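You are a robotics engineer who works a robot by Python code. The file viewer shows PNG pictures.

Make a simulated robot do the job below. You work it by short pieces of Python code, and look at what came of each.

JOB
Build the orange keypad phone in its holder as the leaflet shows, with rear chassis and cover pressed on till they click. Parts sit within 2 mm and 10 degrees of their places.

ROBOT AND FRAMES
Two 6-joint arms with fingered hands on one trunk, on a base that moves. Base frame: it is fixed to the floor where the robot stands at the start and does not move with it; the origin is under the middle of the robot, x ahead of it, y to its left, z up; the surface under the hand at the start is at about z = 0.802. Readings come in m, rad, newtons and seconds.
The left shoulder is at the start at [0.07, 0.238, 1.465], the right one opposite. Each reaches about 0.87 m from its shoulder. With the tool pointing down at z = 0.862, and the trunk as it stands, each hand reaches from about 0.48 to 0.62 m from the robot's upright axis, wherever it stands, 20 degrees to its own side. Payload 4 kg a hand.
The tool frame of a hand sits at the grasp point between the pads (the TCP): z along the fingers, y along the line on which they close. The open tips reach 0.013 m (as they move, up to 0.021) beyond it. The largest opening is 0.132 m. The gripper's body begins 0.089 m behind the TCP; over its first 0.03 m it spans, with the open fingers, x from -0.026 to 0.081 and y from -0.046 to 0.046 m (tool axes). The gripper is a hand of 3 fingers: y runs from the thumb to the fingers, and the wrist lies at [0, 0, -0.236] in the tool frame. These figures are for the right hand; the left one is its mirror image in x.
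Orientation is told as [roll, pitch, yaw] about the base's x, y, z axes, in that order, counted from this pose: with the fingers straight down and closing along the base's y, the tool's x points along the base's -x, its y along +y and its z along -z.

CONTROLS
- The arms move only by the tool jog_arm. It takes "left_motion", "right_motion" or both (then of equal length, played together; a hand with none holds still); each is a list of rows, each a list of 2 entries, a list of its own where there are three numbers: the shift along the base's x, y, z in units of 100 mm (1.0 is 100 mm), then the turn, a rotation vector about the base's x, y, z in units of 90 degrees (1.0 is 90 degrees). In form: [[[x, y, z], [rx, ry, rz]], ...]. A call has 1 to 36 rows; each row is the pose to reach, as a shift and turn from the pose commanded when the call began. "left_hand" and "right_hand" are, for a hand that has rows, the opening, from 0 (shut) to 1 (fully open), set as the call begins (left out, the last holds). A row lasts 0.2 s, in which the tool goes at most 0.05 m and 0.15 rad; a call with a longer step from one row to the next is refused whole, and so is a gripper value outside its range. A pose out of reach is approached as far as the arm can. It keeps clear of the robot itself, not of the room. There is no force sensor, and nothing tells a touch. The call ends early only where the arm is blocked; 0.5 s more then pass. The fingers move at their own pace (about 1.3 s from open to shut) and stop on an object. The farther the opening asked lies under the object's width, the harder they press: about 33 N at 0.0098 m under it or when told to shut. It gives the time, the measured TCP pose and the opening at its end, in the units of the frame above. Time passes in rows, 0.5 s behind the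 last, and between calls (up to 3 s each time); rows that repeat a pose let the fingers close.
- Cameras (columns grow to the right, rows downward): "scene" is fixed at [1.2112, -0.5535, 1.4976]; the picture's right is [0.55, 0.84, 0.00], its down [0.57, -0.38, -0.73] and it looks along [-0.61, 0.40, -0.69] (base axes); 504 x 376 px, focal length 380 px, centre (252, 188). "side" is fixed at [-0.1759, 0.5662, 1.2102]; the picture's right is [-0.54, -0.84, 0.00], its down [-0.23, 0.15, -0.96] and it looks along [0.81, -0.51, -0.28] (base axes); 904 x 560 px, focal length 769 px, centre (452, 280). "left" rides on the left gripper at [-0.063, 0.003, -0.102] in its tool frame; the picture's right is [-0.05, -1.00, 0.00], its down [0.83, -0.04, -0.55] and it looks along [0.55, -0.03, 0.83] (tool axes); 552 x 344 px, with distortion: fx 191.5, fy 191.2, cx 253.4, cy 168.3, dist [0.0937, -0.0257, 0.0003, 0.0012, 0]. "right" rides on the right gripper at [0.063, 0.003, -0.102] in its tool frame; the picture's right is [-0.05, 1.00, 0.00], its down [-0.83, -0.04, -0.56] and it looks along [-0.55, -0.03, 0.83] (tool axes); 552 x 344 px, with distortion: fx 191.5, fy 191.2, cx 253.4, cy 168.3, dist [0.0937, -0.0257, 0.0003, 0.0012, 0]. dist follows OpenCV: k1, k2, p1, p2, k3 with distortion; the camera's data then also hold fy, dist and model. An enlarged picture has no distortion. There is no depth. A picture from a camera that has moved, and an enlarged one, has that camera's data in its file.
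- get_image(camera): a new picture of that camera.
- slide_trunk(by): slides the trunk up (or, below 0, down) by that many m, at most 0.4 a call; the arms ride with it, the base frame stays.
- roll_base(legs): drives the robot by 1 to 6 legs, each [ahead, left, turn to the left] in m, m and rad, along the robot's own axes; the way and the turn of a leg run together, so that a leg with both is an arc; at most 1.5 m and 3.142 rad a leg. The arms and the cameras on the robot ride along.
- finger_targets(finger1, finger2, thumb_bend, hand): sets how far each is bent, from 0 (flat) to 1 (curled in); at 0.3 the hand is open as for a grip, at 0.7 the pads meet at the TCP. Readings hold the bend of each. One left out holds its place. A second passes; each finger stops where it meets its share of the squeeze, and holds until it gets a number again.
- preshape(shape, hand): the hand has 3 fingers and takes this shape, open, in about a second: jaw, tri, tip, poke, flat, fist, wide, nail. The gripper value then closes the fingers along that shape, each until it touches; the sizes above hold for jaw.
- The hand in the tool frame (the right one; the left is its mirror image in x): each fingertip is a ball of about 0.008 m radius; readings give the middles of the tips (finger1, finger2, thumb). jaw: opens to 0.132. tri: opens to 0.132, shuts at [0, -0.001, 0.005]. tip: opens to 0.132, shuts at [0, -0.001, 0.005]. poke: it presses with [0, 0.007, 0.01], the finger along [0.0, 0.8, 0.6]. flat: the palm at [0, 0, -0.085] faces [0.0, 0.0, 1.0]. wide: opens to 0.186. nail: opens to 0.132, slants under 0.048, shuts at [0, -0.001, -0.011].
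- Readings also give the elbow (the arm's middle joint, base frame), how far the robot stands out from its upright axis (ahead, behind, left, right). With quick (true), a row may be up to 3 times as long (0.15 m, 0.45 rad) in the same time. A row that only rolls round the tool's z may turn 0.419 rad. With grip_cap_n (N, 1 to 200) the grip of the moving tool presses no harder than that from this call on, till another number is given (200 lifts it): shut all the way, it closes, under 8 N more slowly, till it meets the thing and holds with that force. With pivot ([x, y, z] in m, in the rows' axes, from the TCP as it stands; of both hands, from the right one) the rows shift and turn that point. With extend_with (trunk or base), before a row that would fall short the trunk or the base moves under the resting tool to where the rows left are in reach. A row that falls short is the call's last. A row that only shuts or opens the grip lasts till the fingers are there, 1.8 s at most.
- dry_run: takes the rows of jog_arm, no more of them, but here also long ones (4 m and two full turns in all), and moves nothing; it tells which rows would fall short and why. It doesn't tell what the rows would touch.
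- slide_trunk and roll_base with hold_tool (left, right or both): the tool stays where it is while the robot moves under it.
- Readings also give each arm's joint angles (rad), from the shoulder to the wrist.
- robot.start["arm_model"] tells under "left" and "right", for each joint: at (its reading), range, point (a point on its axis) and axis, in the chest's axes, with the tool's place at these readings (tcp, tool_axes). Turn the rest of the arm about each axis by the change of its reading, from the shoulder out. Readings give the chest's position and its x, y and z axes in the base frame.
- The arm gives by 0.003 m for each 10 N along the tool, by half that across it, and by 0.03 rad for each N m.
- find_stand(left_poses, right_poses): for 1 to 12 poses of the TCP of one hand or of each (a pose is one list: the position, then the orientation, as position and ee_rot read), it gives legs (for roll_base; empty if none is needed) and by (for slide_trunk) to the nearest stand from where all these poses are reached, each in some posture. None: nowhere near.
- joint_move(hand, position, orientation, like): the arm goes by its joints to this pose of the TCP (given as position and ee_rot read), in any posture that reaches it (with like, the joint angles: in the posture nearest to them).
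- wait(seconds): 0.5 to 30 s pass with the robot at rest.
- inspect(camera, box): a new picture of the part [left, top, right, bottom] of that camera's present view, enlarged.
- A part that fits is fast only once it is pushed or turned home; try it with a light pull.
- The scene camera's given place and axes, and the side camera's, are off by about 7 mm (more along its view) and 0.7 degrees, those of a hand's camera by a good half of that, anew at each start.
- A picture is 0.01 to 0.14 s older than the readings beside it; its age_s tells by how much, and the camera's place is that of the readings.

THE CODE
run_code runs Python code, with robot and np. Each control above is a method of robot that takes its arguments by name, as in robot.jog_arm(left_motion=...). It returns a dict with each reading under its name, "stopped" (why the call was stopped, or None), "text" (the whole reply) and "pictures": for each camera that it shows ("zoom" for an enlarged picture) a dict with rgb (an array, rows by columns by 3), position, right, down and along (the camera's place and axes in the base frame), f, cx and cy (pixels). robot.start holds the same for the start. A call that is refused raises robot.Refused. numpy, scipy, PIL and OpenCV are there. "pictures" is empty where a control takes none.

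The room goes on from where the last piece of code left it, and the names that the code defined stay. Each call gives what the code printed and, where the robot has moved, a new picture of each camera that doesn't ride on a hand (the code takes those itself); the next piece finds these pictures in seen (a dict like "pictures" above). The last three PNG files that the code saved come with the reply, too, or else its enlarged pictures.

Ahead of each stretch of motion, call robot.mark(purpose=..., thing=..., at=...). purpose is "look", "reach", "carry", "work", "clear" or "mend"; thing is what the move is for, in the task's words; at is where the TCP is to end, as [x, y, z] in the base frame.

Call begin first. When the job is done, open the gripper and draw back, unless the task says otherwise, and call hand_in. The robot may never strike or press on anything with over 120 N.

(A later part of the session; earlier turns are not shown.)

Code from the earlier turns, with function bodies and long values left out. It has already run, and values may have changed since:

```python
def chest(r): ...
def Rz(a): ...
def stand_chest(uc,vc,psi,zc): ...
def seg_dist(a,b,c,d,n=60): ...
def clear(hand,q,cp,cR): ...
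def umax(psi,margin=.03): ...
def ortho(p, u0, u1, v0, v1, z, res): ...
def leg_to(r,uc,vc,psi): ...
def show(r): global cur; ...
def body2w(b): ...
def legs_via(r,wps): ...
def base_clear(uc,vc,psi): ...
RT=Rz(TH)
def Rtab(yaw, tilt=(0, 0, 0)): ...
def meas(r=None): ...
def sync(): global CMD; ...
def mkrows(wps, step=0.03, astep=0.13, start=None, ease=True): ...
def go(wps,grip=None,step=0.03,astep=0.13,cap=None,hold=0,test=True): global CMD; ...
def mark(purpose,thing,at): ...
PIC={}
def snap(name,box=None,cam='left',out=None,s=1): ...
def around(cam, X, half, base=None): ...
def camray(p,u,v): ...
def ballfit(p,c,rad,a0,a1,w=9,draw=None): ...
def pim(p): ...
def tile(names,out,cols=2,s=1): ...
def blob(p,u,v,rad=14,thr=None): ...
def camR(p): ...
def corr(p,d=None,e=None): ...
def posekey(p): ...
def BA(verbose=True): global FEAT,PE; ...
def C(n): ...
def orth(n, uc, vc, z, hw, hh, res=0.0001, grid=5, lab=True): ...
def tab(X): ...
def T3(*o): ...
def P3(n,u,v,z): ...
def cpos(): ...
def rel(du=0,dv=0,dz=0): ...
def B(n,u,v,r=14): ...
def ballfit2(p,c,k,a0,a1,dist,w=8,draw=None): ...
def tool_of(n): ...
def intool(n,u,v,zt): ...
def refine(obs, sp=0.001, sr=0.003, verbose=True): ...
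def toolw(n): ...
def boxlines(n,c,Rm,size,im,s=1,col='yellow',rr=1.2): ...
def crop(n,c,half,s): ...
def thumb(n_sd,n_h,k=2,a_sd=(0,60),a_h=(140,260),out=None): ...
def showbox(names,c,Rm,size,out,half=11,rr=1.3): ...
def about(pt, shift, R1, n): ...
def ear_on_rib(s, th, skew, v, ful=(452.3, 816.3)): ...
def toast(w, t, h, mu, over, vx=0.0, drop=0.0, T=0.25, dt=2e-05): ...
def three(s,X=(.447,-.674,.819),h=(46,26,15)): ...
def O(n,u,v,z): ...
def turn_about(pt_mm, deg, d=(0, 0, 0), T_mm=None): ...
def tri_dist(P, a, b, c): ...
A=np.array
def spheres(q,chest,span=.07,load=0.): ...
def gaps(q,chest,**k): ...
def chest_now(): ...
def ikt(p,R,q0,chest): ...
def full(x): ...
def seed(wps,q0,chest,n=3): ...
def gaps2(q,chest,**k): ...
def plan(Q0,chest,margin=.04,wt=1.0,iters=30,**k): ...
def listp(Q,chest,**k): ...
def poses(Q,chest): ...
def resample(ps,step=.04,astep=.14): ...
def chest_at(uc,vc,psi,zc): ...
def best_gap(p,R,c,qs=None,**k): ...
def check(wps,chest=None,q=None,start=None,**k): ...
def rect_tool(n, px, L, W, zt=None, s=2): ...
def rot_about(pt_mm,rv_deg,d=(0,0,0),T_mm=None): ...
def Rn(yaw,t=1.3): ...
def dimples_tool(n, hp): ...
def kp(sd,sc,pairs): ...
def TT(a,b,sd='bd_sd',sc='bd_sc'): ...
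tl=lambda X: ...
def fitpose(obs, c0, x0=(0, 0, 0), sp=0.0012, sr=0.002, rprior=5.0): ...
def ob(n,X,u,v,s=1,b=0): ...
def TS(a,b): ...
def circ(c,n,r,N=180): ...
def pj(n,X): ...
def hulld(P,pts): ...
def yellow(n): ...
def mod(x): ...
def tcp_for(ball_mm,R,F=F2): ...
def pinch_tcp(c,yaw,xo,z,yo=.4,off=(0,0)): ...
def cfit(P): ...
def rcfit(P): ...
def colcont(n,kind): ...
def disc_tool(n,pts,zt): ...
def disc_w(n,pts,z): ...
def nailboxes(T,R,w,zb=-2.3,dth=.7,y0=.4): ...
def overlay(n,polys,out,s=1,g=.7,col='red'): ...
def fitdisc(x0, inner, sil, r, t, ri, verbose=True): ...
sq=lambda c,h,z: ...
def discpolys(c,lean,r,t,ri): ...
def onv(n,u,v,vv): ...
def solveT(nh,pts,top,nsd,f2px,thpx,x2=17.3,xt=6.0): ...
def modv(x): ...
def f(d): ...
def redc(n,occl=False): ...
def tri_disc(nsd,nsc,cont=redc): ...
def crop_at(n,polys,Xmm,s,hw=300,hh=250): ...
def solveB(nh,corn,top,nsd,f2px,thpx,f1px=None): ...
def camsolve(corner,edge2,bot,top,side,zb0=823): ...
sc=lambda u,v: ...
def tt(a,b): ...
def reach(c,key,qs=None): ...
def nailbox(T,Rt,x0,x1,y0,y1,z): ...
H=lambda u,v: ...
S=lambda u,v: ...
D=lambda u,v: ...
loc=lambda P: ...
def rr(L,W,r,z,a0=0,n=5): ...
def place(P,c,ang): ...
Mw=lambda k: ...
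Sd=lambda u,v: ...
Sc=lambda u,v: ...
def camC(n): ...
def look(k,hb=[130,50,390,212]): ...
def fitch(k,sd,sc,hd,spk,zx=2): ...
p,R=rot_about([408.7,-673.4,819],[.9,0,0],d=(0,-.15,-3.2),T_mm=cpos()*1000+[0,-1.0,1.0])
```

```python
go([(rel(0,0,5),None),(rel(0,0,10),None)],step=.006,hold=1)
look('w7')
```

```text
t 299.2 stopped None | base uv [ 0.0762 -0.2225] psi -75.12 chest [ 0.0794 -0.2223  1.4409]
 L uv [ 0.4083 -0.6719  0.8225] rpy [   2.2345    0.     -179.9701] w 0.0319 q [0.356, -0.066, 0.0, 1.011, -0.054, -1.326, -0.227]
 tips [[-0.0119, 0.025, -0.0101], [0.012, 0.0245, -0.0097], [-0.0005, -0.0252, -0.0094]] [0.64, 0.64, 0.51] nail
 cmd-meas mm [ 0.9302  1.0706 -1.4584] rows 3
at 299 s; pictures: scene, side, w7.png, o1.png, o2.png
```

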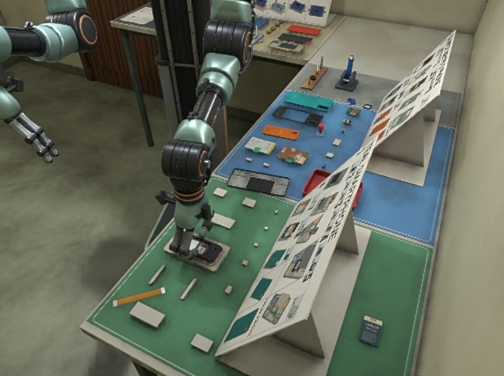

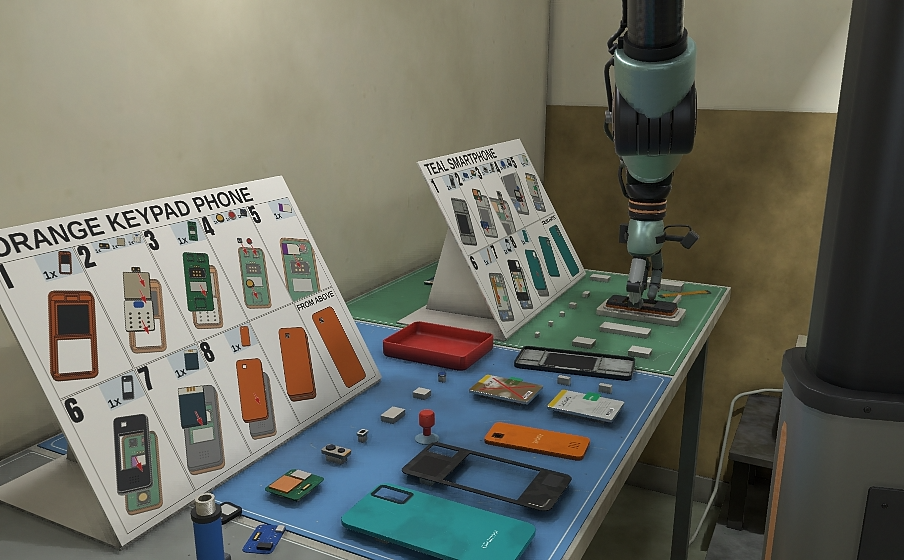

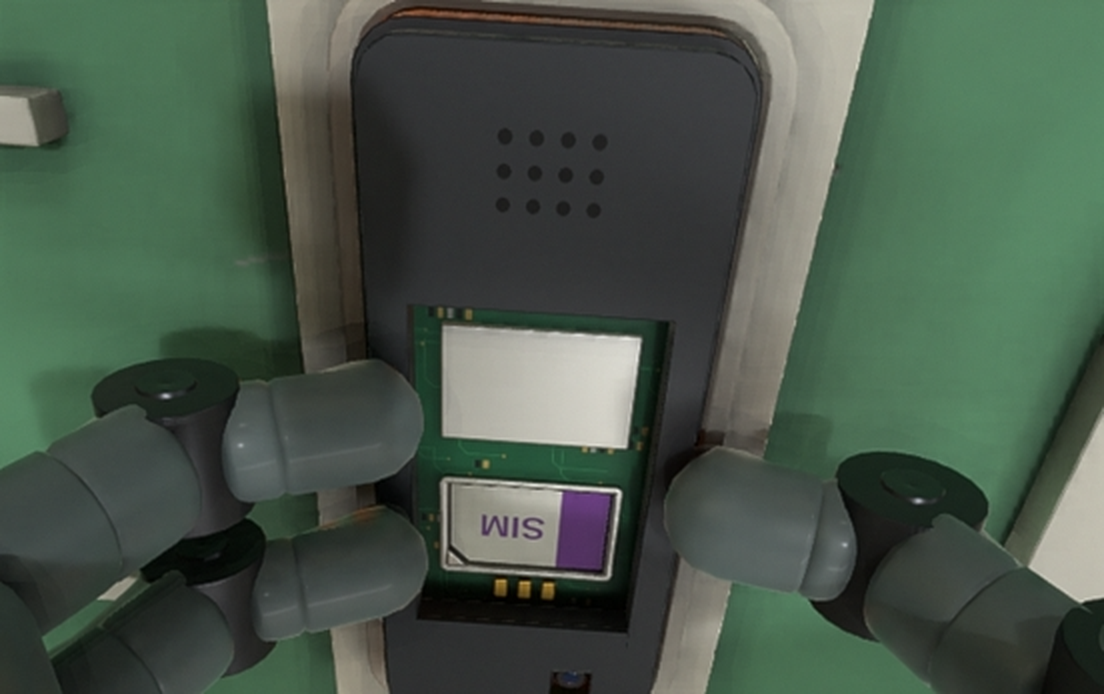

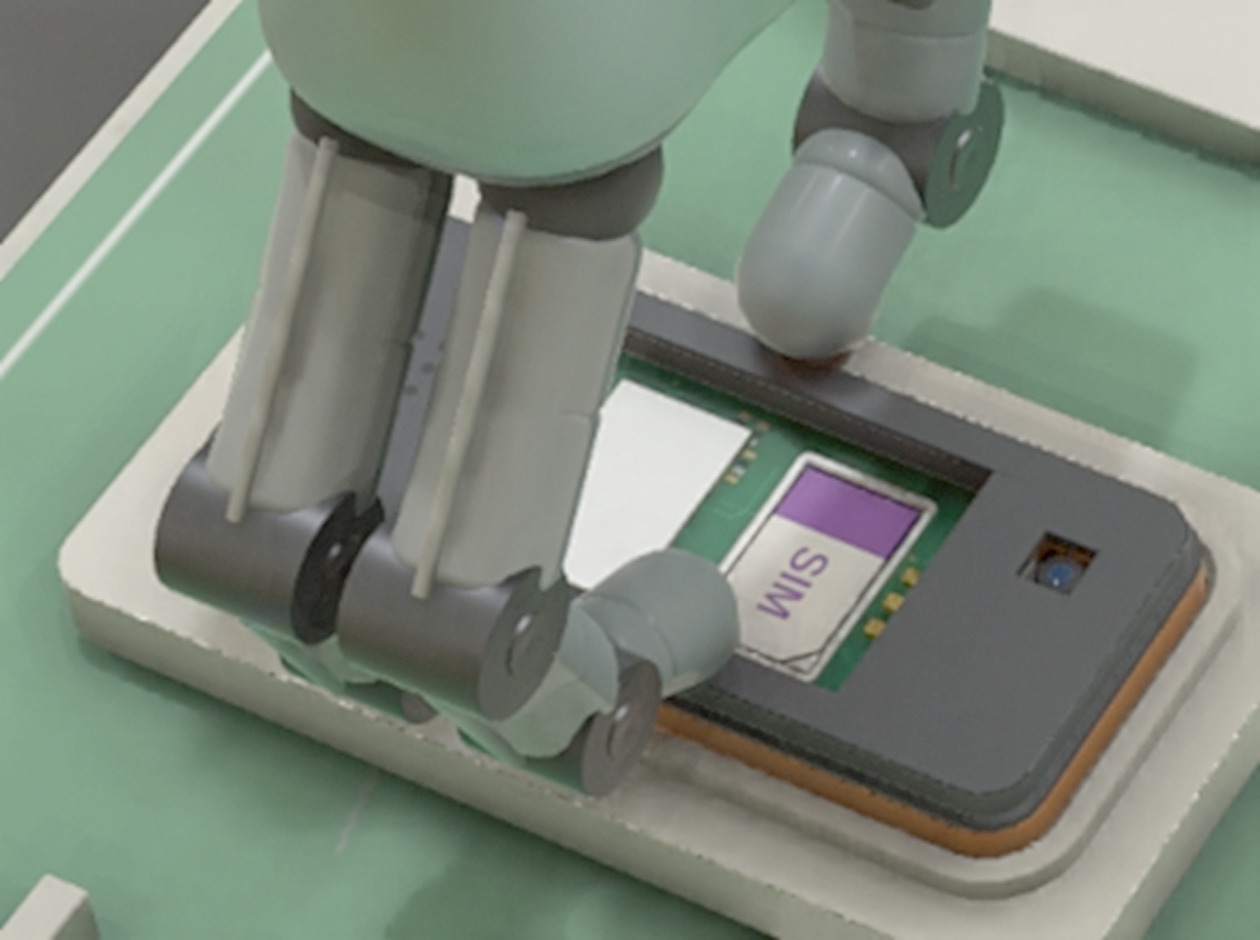

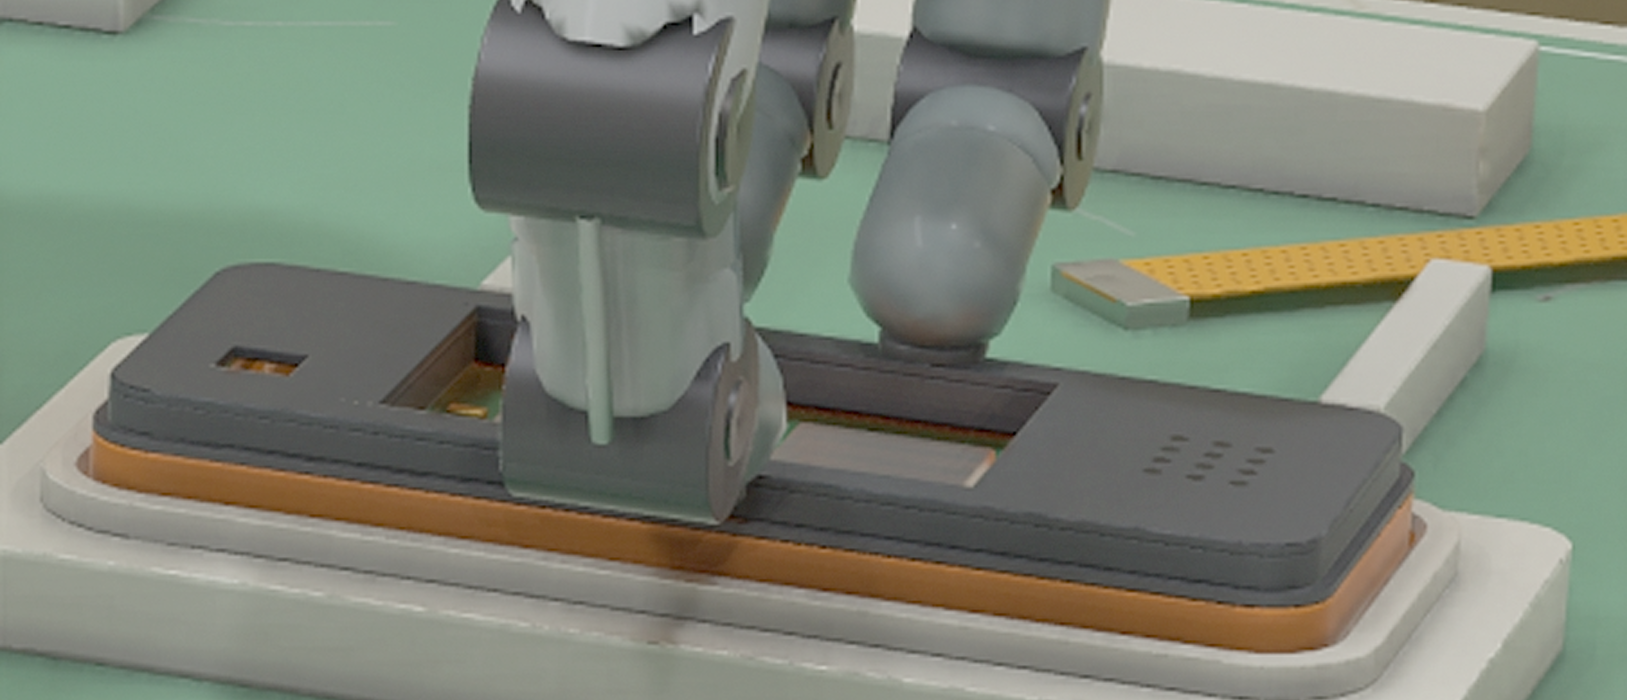

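```python
go([(rel(0,0,2.5),None)],hold=1)
look('w8')
```

```text
t 300.0 stopped None | base uv [ 0.0762 -0.2225] psi -75.12 chest [ 0.0795 -0.2213  1.4417]
 L uv [ 0.408  -0.6714  0.8241] rpy [   2.2918    0.1146 -179.9701] w 0.0322 q [0.351, -0.068, 0.0, 1.025, -0.058, -1.333, -0.227]
 tips [[-0.0119, 0.0242, -0.0106], [0.012, 0.0245, -0.0097], [0.0001, -0.025, -0.0103]] [0.65, 0.64, 0.5] nail
 cmd-meas mm [ 1.2939  0.5069 -0.5584] rows 2
at 300 s; pictures: scene, side, w8.png, o1.png, o2.png
```

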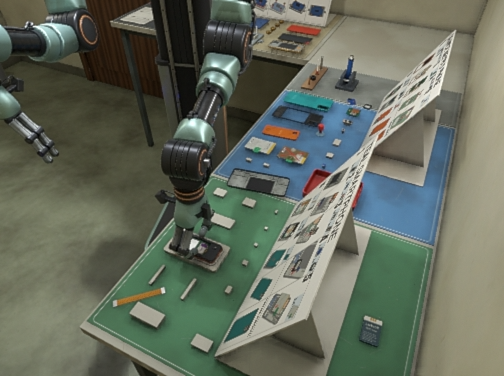

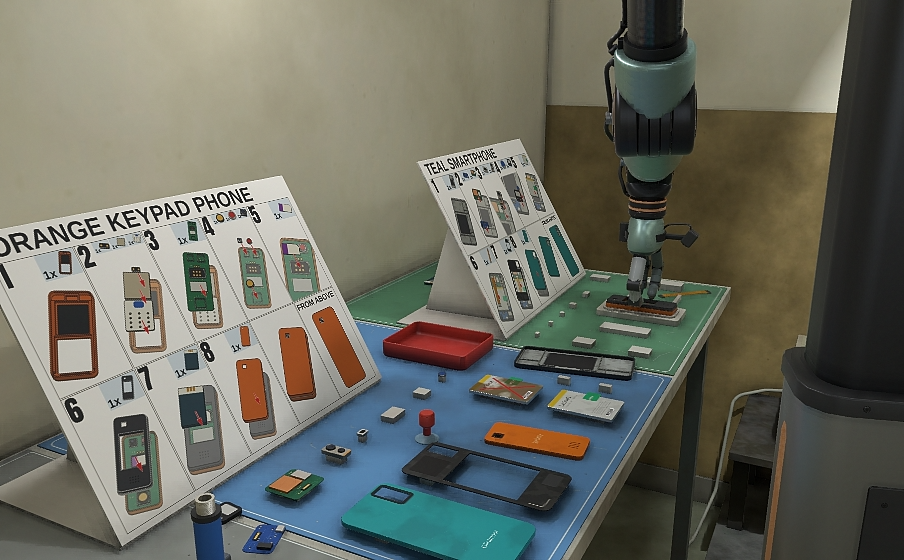

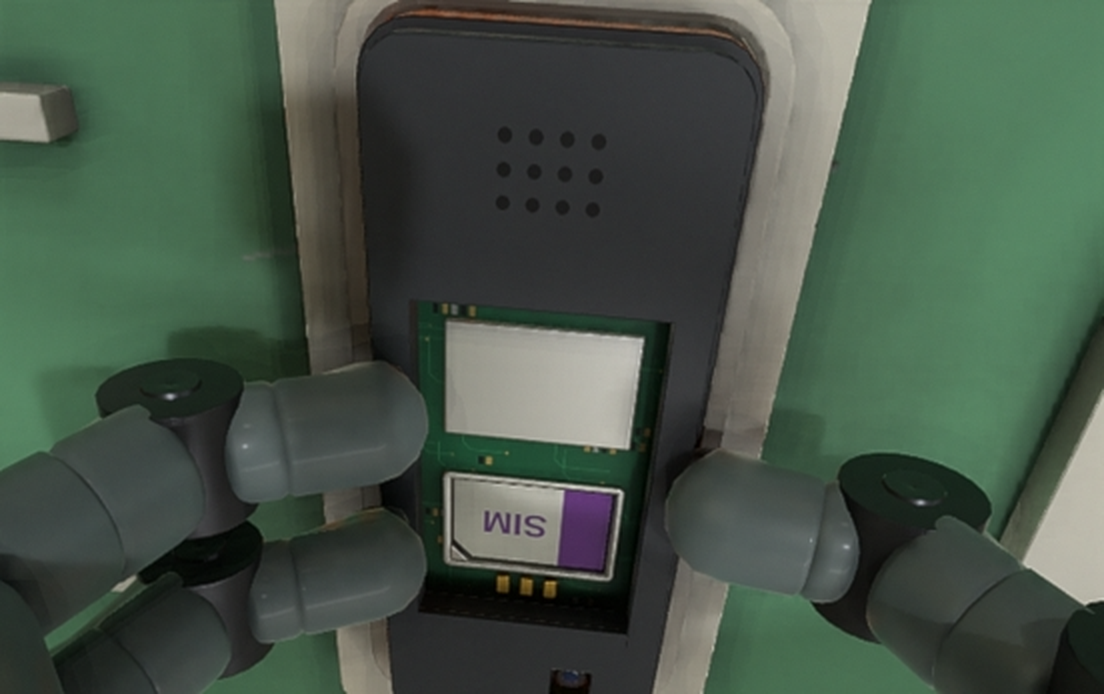

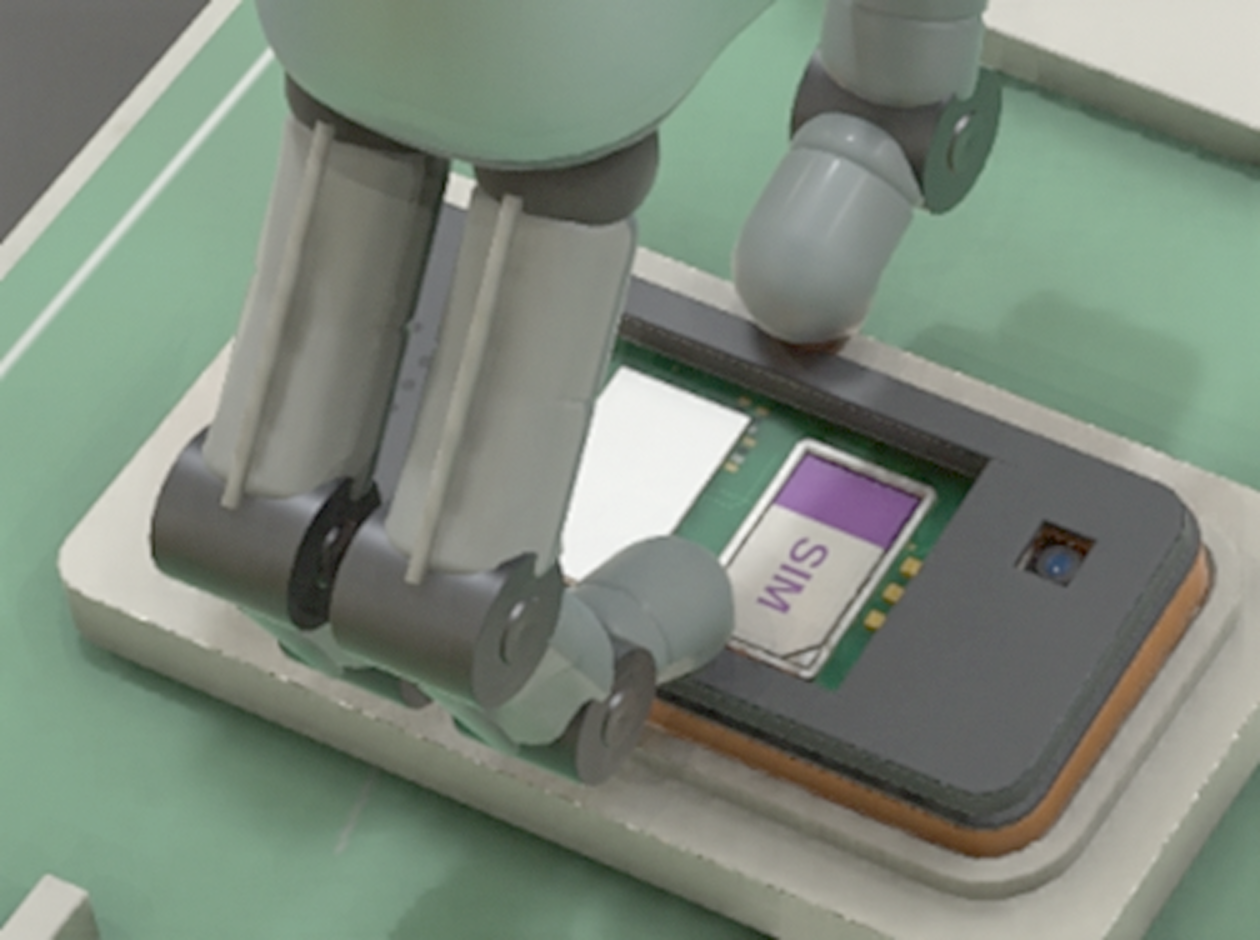

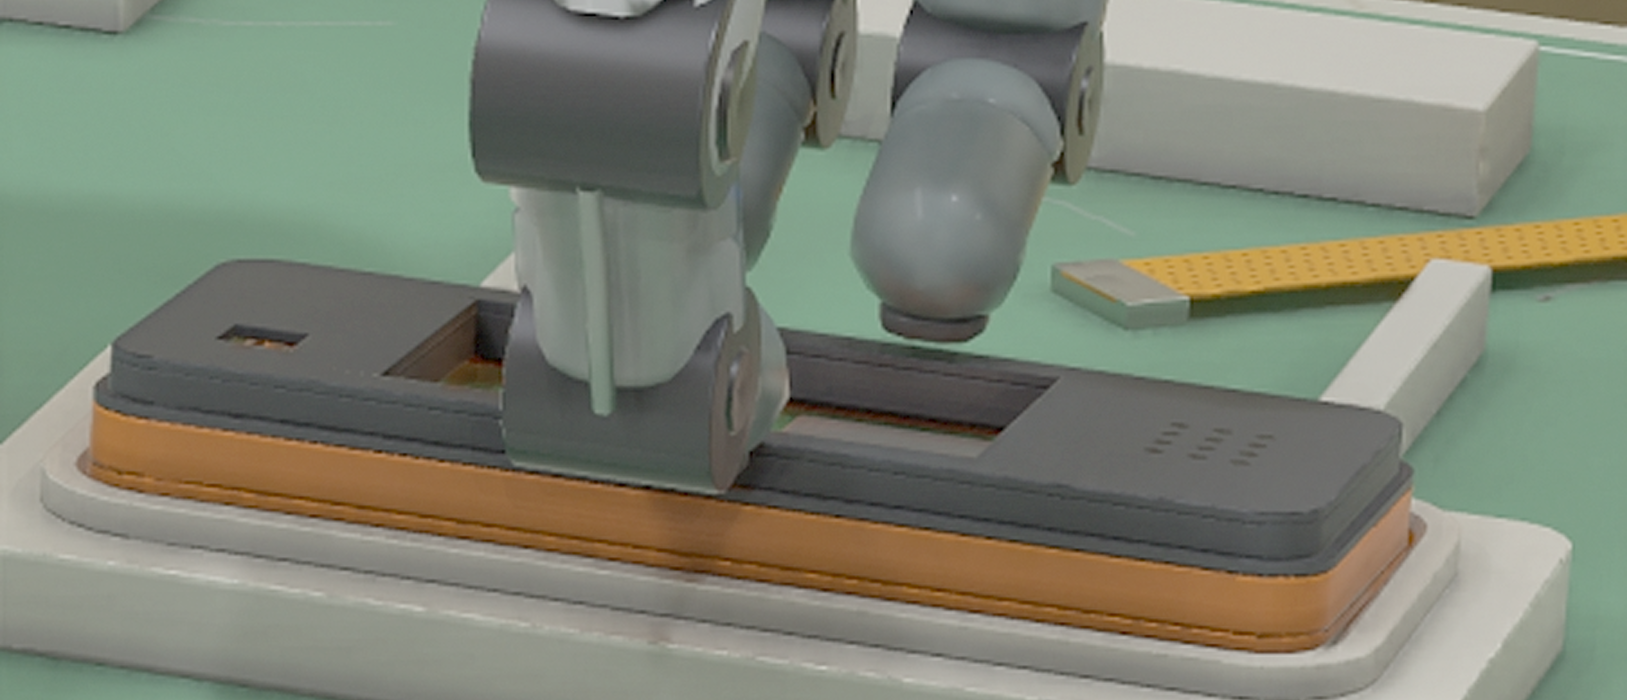

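```python
go([(rel(0,0,-4),None),(rel(0,0,-8),None)],step=.005)
mark('clear','rear chassis',rel(0,1.5,20))
go([(rel(0,1.5,0),None)],grip=.305,hold=3)
look('w9')
```

```text
t 301.0 stopped None | base uv [ 0.0761 -0.2224] psi -75.12 chest [ 0.0785 -0.2197  1.4432]
 L uv [ 0.4078 -0.6721  0.8195] rpy [   2.5783    0.1146 -179.9128] w 0.0342 q [0.361, -0.066, 0.0, 0.99, -0.054, -1.307, -0.227]
 tips [[-0.0123, 0.0241, -0.0126], [0.0126, 0.0237, -0.0108], [0.0002, -0.027, -0.0129]] [0.65, 0.65, 0.46] nail
 cmd-meas mm [ 1.4781  1.2113 -3.9584] rows 2
t 302.3 stopped None | base uv [ 0.0761 -0.2225] psi -75.12 chest [ 0.0791 -0.2218  1.4427]
 L uv [ 0.4077 -0.6741  0.8201] rpy [   2.4637    0.0573 -179.9128] w 0.0435 q [0.36, -0.066, 0.0, 0.995, -0.056, -1.311, -0.225]
 tips [[-0.0116, 0.0293, -0.0106], [0.0126, 0.0306, -0.0096], [-0.0002, -0.03, -0.0131]] [0.62, 0.6, 0.45] nail
 cmd-meas mm [ 1.5336  4.7696 -4.5584] rows 4
at 302 s; pictures: scene, side, w9.png, o1.png, o2.png
```

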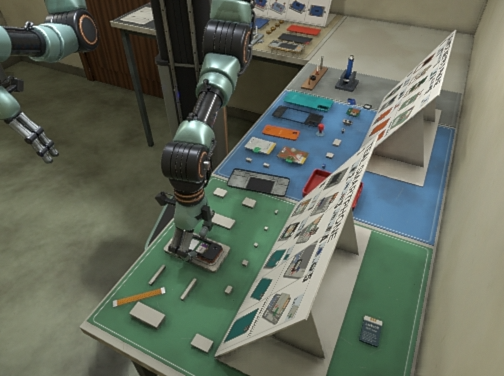

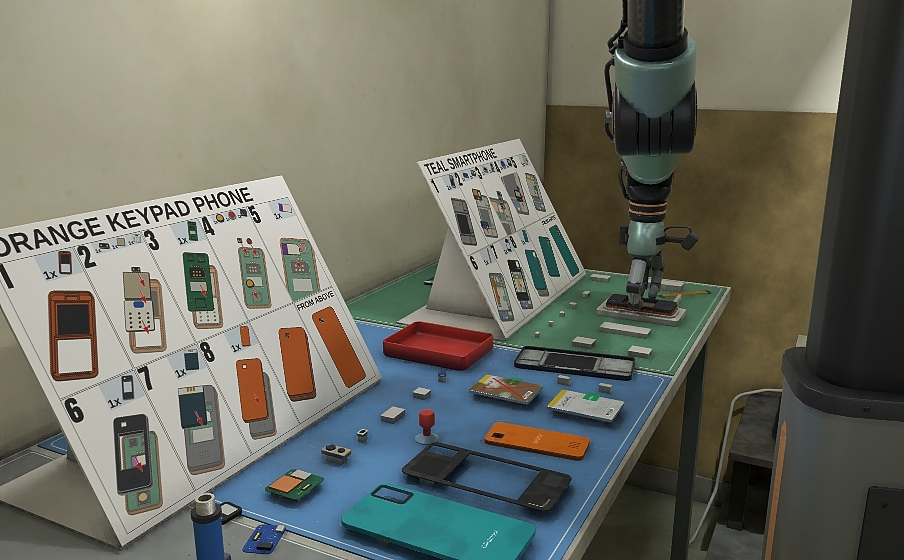

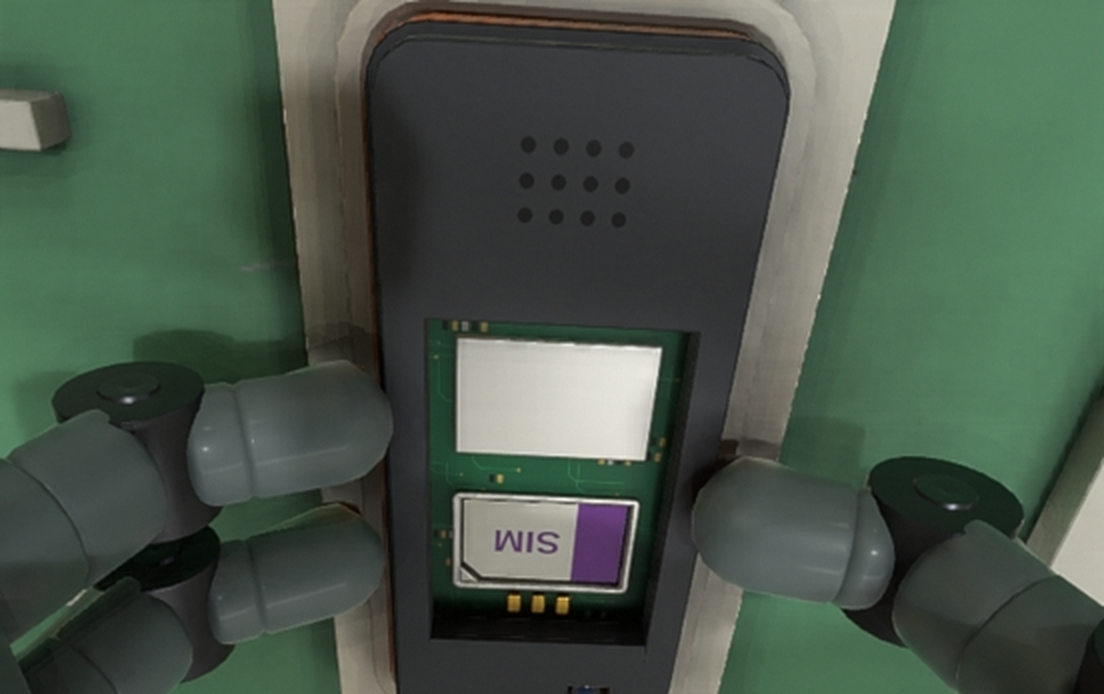

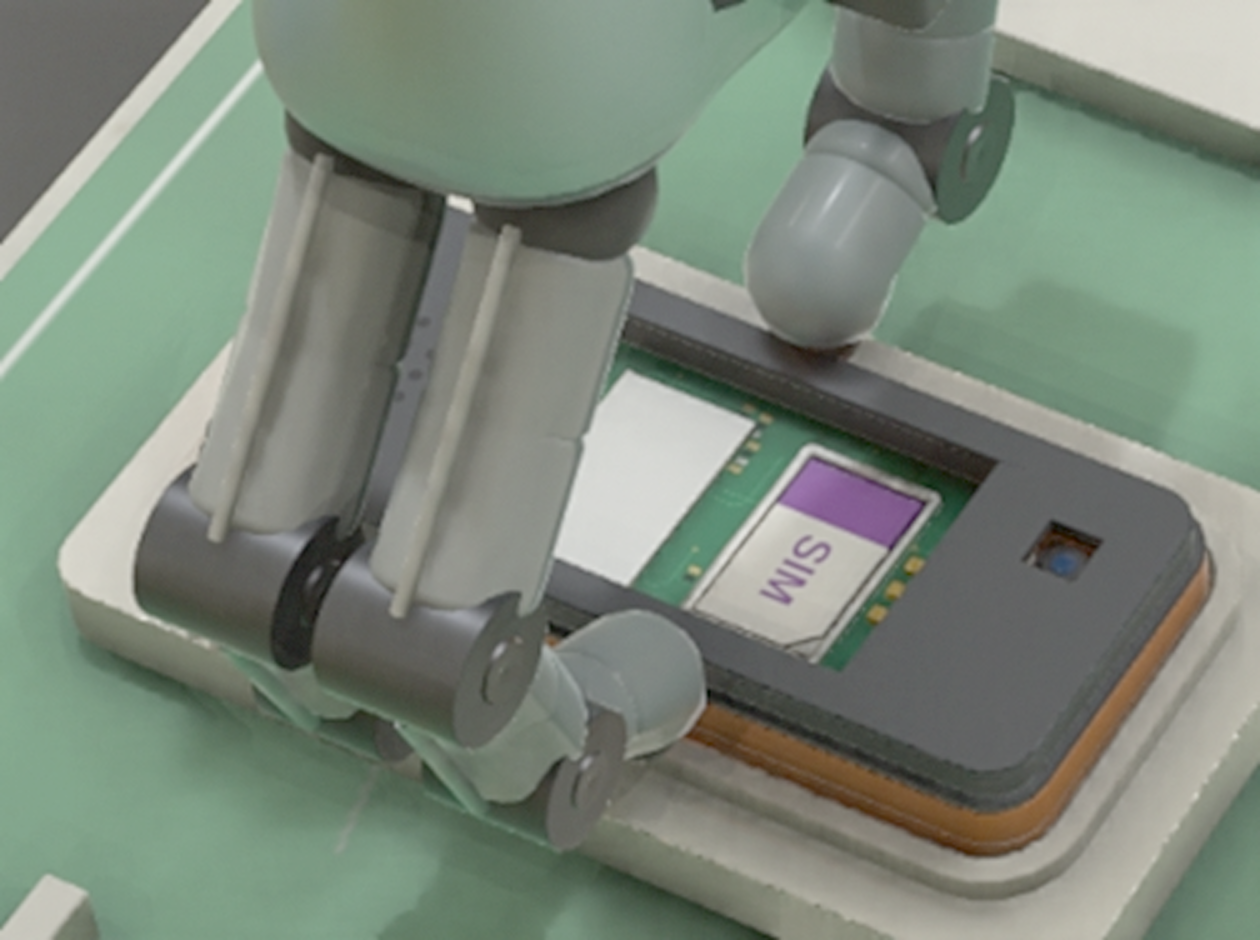

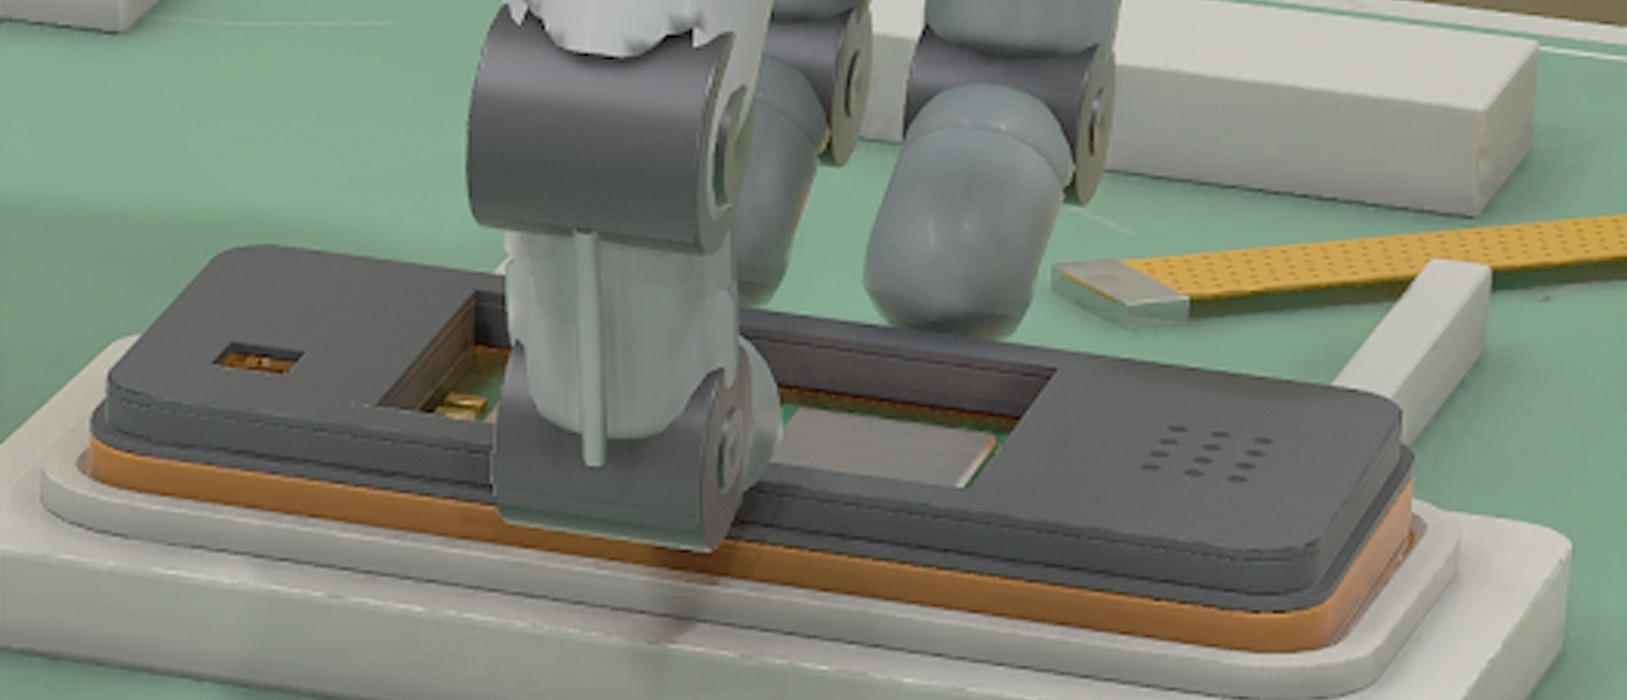

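```python
F=fitch('w9',dict(pp=(376,407),pm=(474,290),mm=(1057,367),mp=(968,489)),dict(pp=(1000,460),pm=(845,670)),dict(mm=(425,317),mp=(701,333),pp=(645,646),pm=(431,638)),[(528,145),(626,150)],1)
T,R=tool_of('w9'); Tt=RT.T@T*1000+RT.T@PE[posekey(PIC['w9'])][:3]*1000; print('tool',Tt,cpos()*1000)
snap('w9z',[275,150,335,188],'left'); overlay('w9z',[],'o1.png',s=2,g=.5)
snap('w9scz',around('scene',[.409,-.650,.826],12),'scene'); overlay('w9scz',[],'o2.png',s=2,g=.5)
print('thumb cap',T3(('w9sd',730/1.8,657/1.8),('w9',944/2,491/2)),'w6',T3(('w6sd',736/1.8,645/1.8),('w6',926/2,491/2)),'w5',T3(('w5sd',734/1.8,640/1.8),('w5',925/2,491/2)))
print('f1 cap',T3(('w9sd',1098/1.8,328/1.8),('w9',127/2,390/2)),'w6',T3(('w6sd',1082/1.8,339/1.8),('w6',165/2,389/2)))
```

```text
centre [ 408.93 -672.62  825.35] rot deg [-3.04  0.01 -0.05] res 1.7 0.5
lip bottoms [array([ 458.9, -651.3,  817.5]), array([ 358.9, -651.3,  817.5]), array([ 458.9, -694.7,  819.8]), array([ 358.9, -694.6,  819.8])]
tool [ 409.5536 -673.2323  819.8715] [ 409.2549 -669.3546  815.5416]
thumb cap (array([ 399.73, -623.9 ,  834.34]), array([0.33, 0.33])) w6 (array([ 399.45, -626.81,  834.3 ]), array([0.23, 0.23])) w5 (array([ 399.9 , -625.86,  835.31]), array([0.3, 0.3]))
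f1 cap (array([ 389.83, -721.8 ,  840.28]), array([0.37, 0.37])) w6 (array([ 389.66, -718.4 ,  839.59]), array([0.6, 0.6]))
at 302 s; pictures: o1.png, o2.png
```

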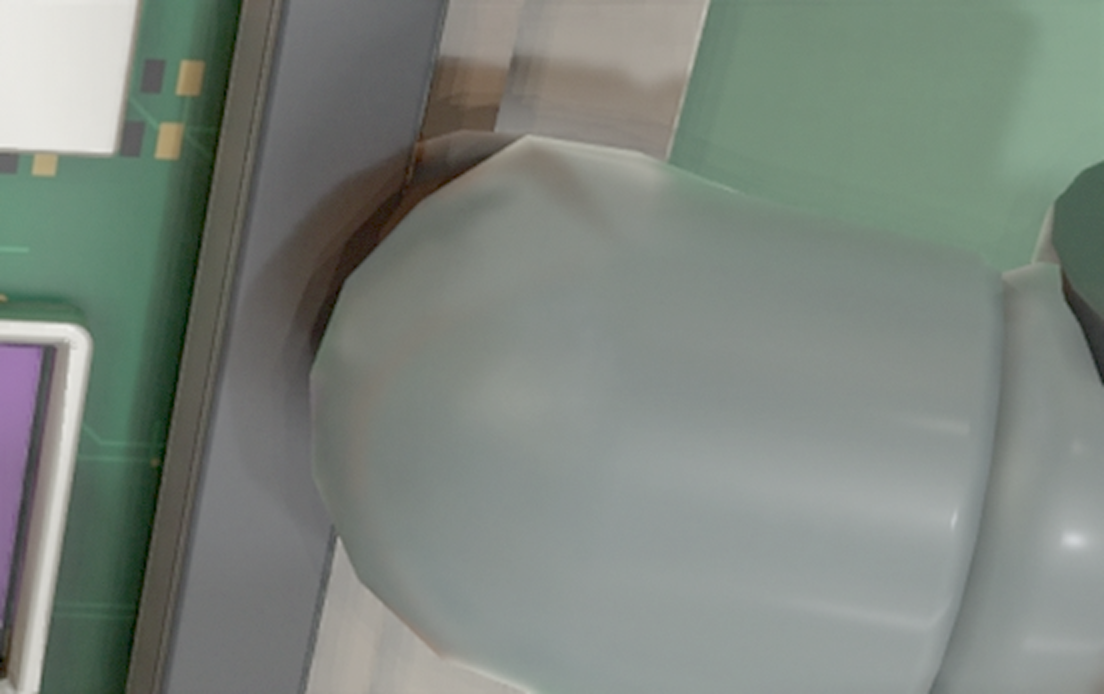

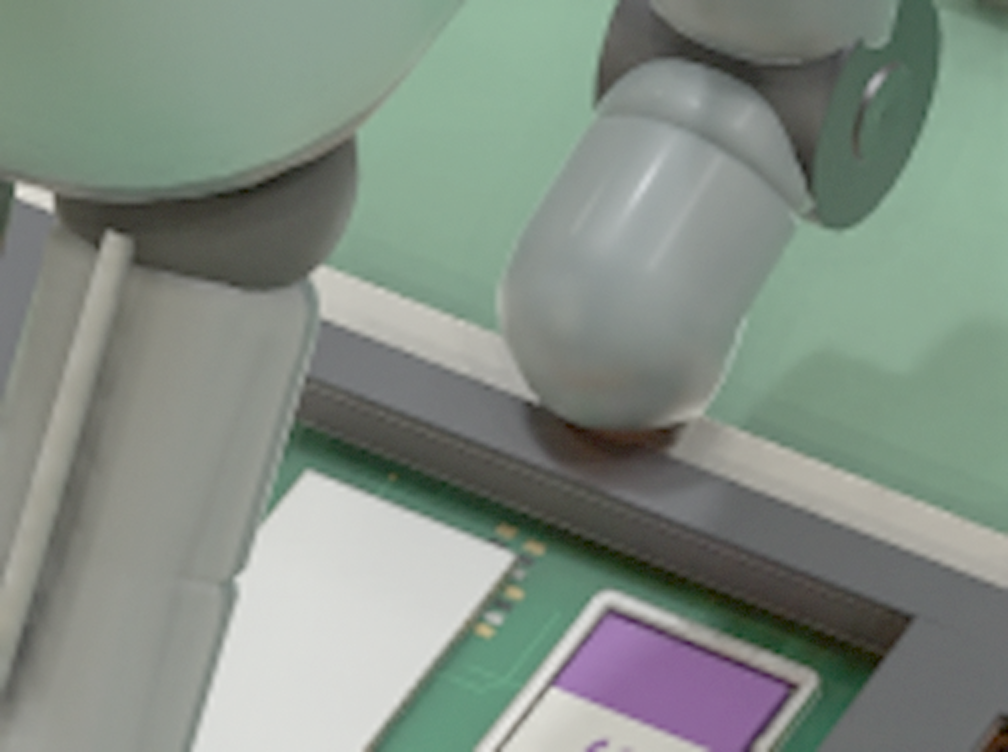

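```python
r=robot.wait(seconds=1.0); show(r)
look('wa')
snap('waz',[275,150,335,188],'left'); overlay('waz',[],'o1.png',s=2,g=.5)
```

```text
t 303.3 stopped None | base uv [ 0.0762 -0.2225] psi -75.12 chest [ 0.0791 -0.2215  1.442 ]
 L uv [ 0.4083 -0.6719  0.8184] rpy [   2.4637    0.0573 -179.9128] w 0.0421 q [0.36, -0.066, 0.0, 0.991, -0.054, -1.309, -0.225]
 tips [[-0.0116, 0.0293, -0.0106], [0.0122, 0.0297, -0.0107], [0.0001, -0.0267, -0.015]] [0.62, 0.61, 0.47] nail
at 303 s; pictures: scene, side, wa.png, o2.png, o1.png
```

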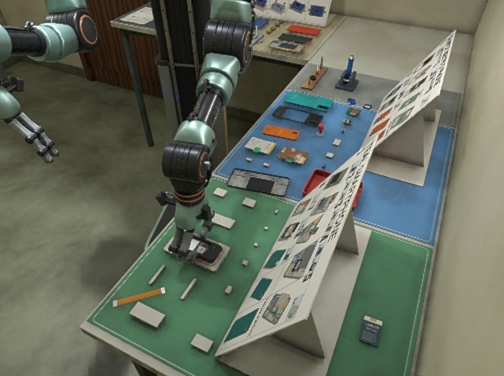

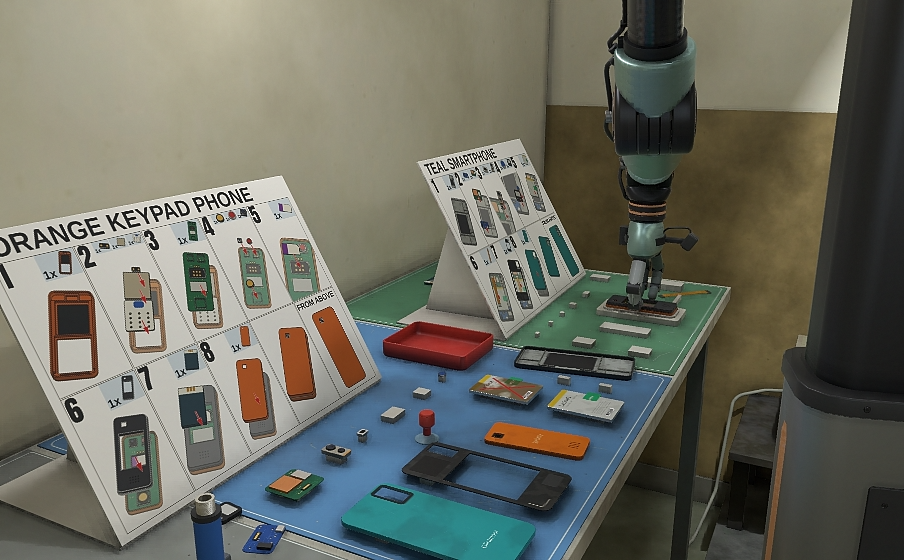

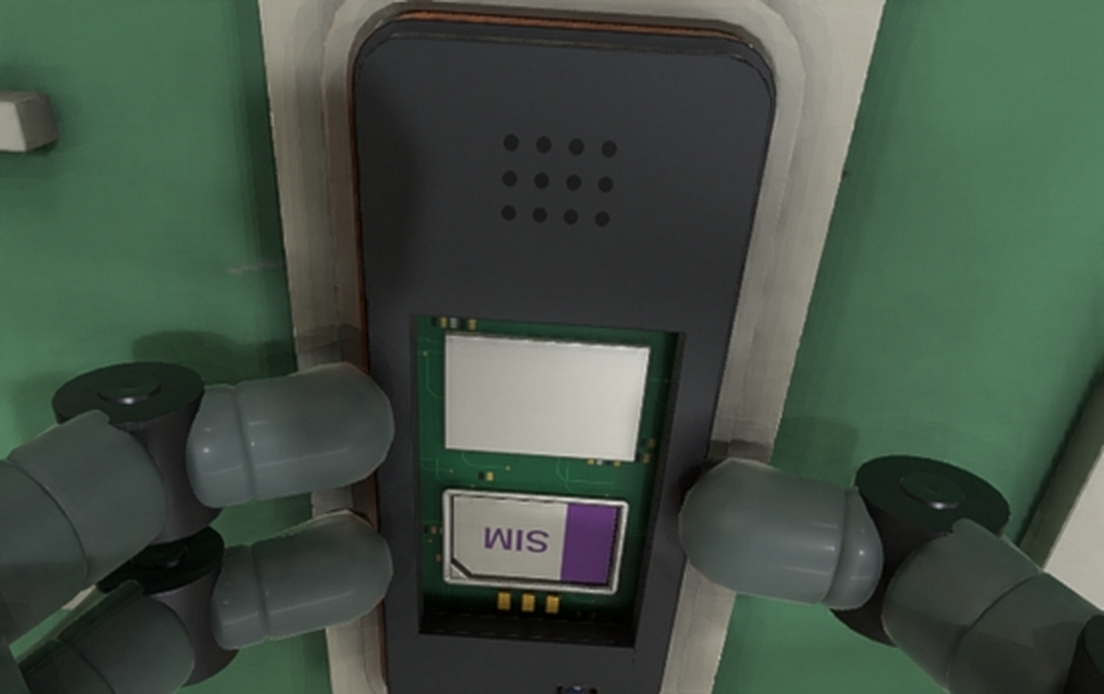

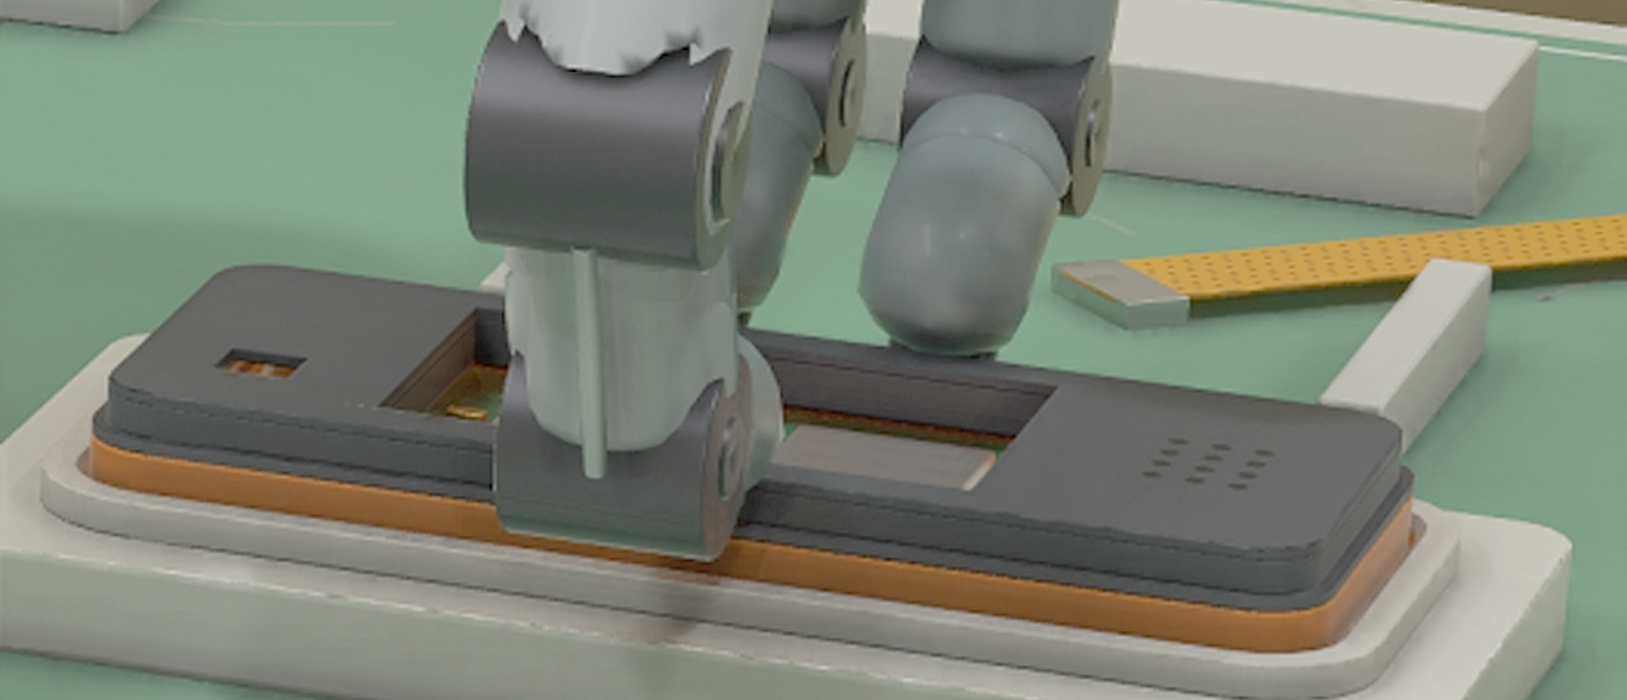

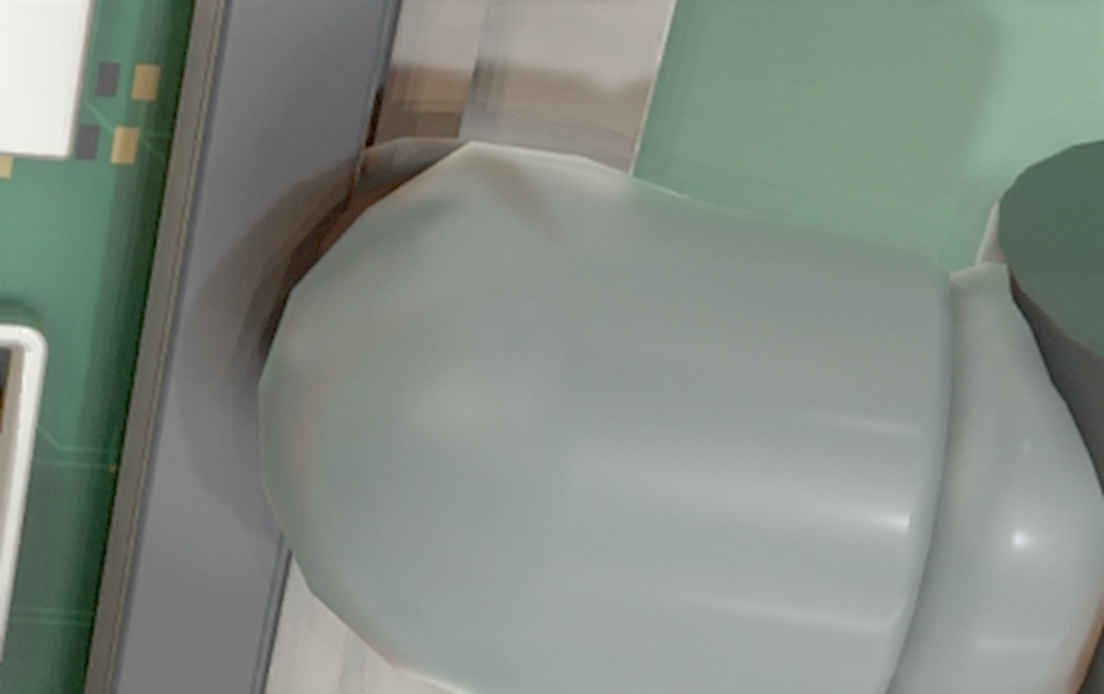

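```python
mark('mend','rear chassis',rel(0,-2,0))
Tt=A([409.5,-671.4,819.3]); piv=A([409.3,-651.0,823.2])
p0=rel(0,-2.0,0)
p1,R1=rot_about(piv,[0,4.5,0],d=(0,-2.0,0),T_mm=Tt)
p2,R2=rot_about(piv,[0,9,0],d=(0,-2.0,0),T_mm=Tt)
go([(p0,None),(p1,R1),(p2,R2)],hold=1)
look('wb')
snap('wbz',[275,150,335,188],'left'); overlay('wbz',[],'o1.png',s=2,g=.5)
```

```text
t 304.5 stopped None | base uv [ 0.0762 -0.2225] psi -75.12 chest [ 0.0789 -0.221   1.442 ]
 L uv [ 0.4081 -0.6738  0.8189] rpy [   2.2345   -8.9381 -180.142 ] w 0.0421 q [0.407, 0.002, 0.0, 0.915, 0.166, -1.326, -0.302]
 tips [[-0.0123, 0.0273, -0.0114], [0.0122, 0.0297, -0.0107], [0.0001, -0.0267, -0.015]] [0.62, 0.61, 0.46] nail
 cmd-meas mm [ 0.4944  2.4411 -3.3416] rows 4
at 305 s; pictures: scene, side, wb.png, o2.png, o1.png
```

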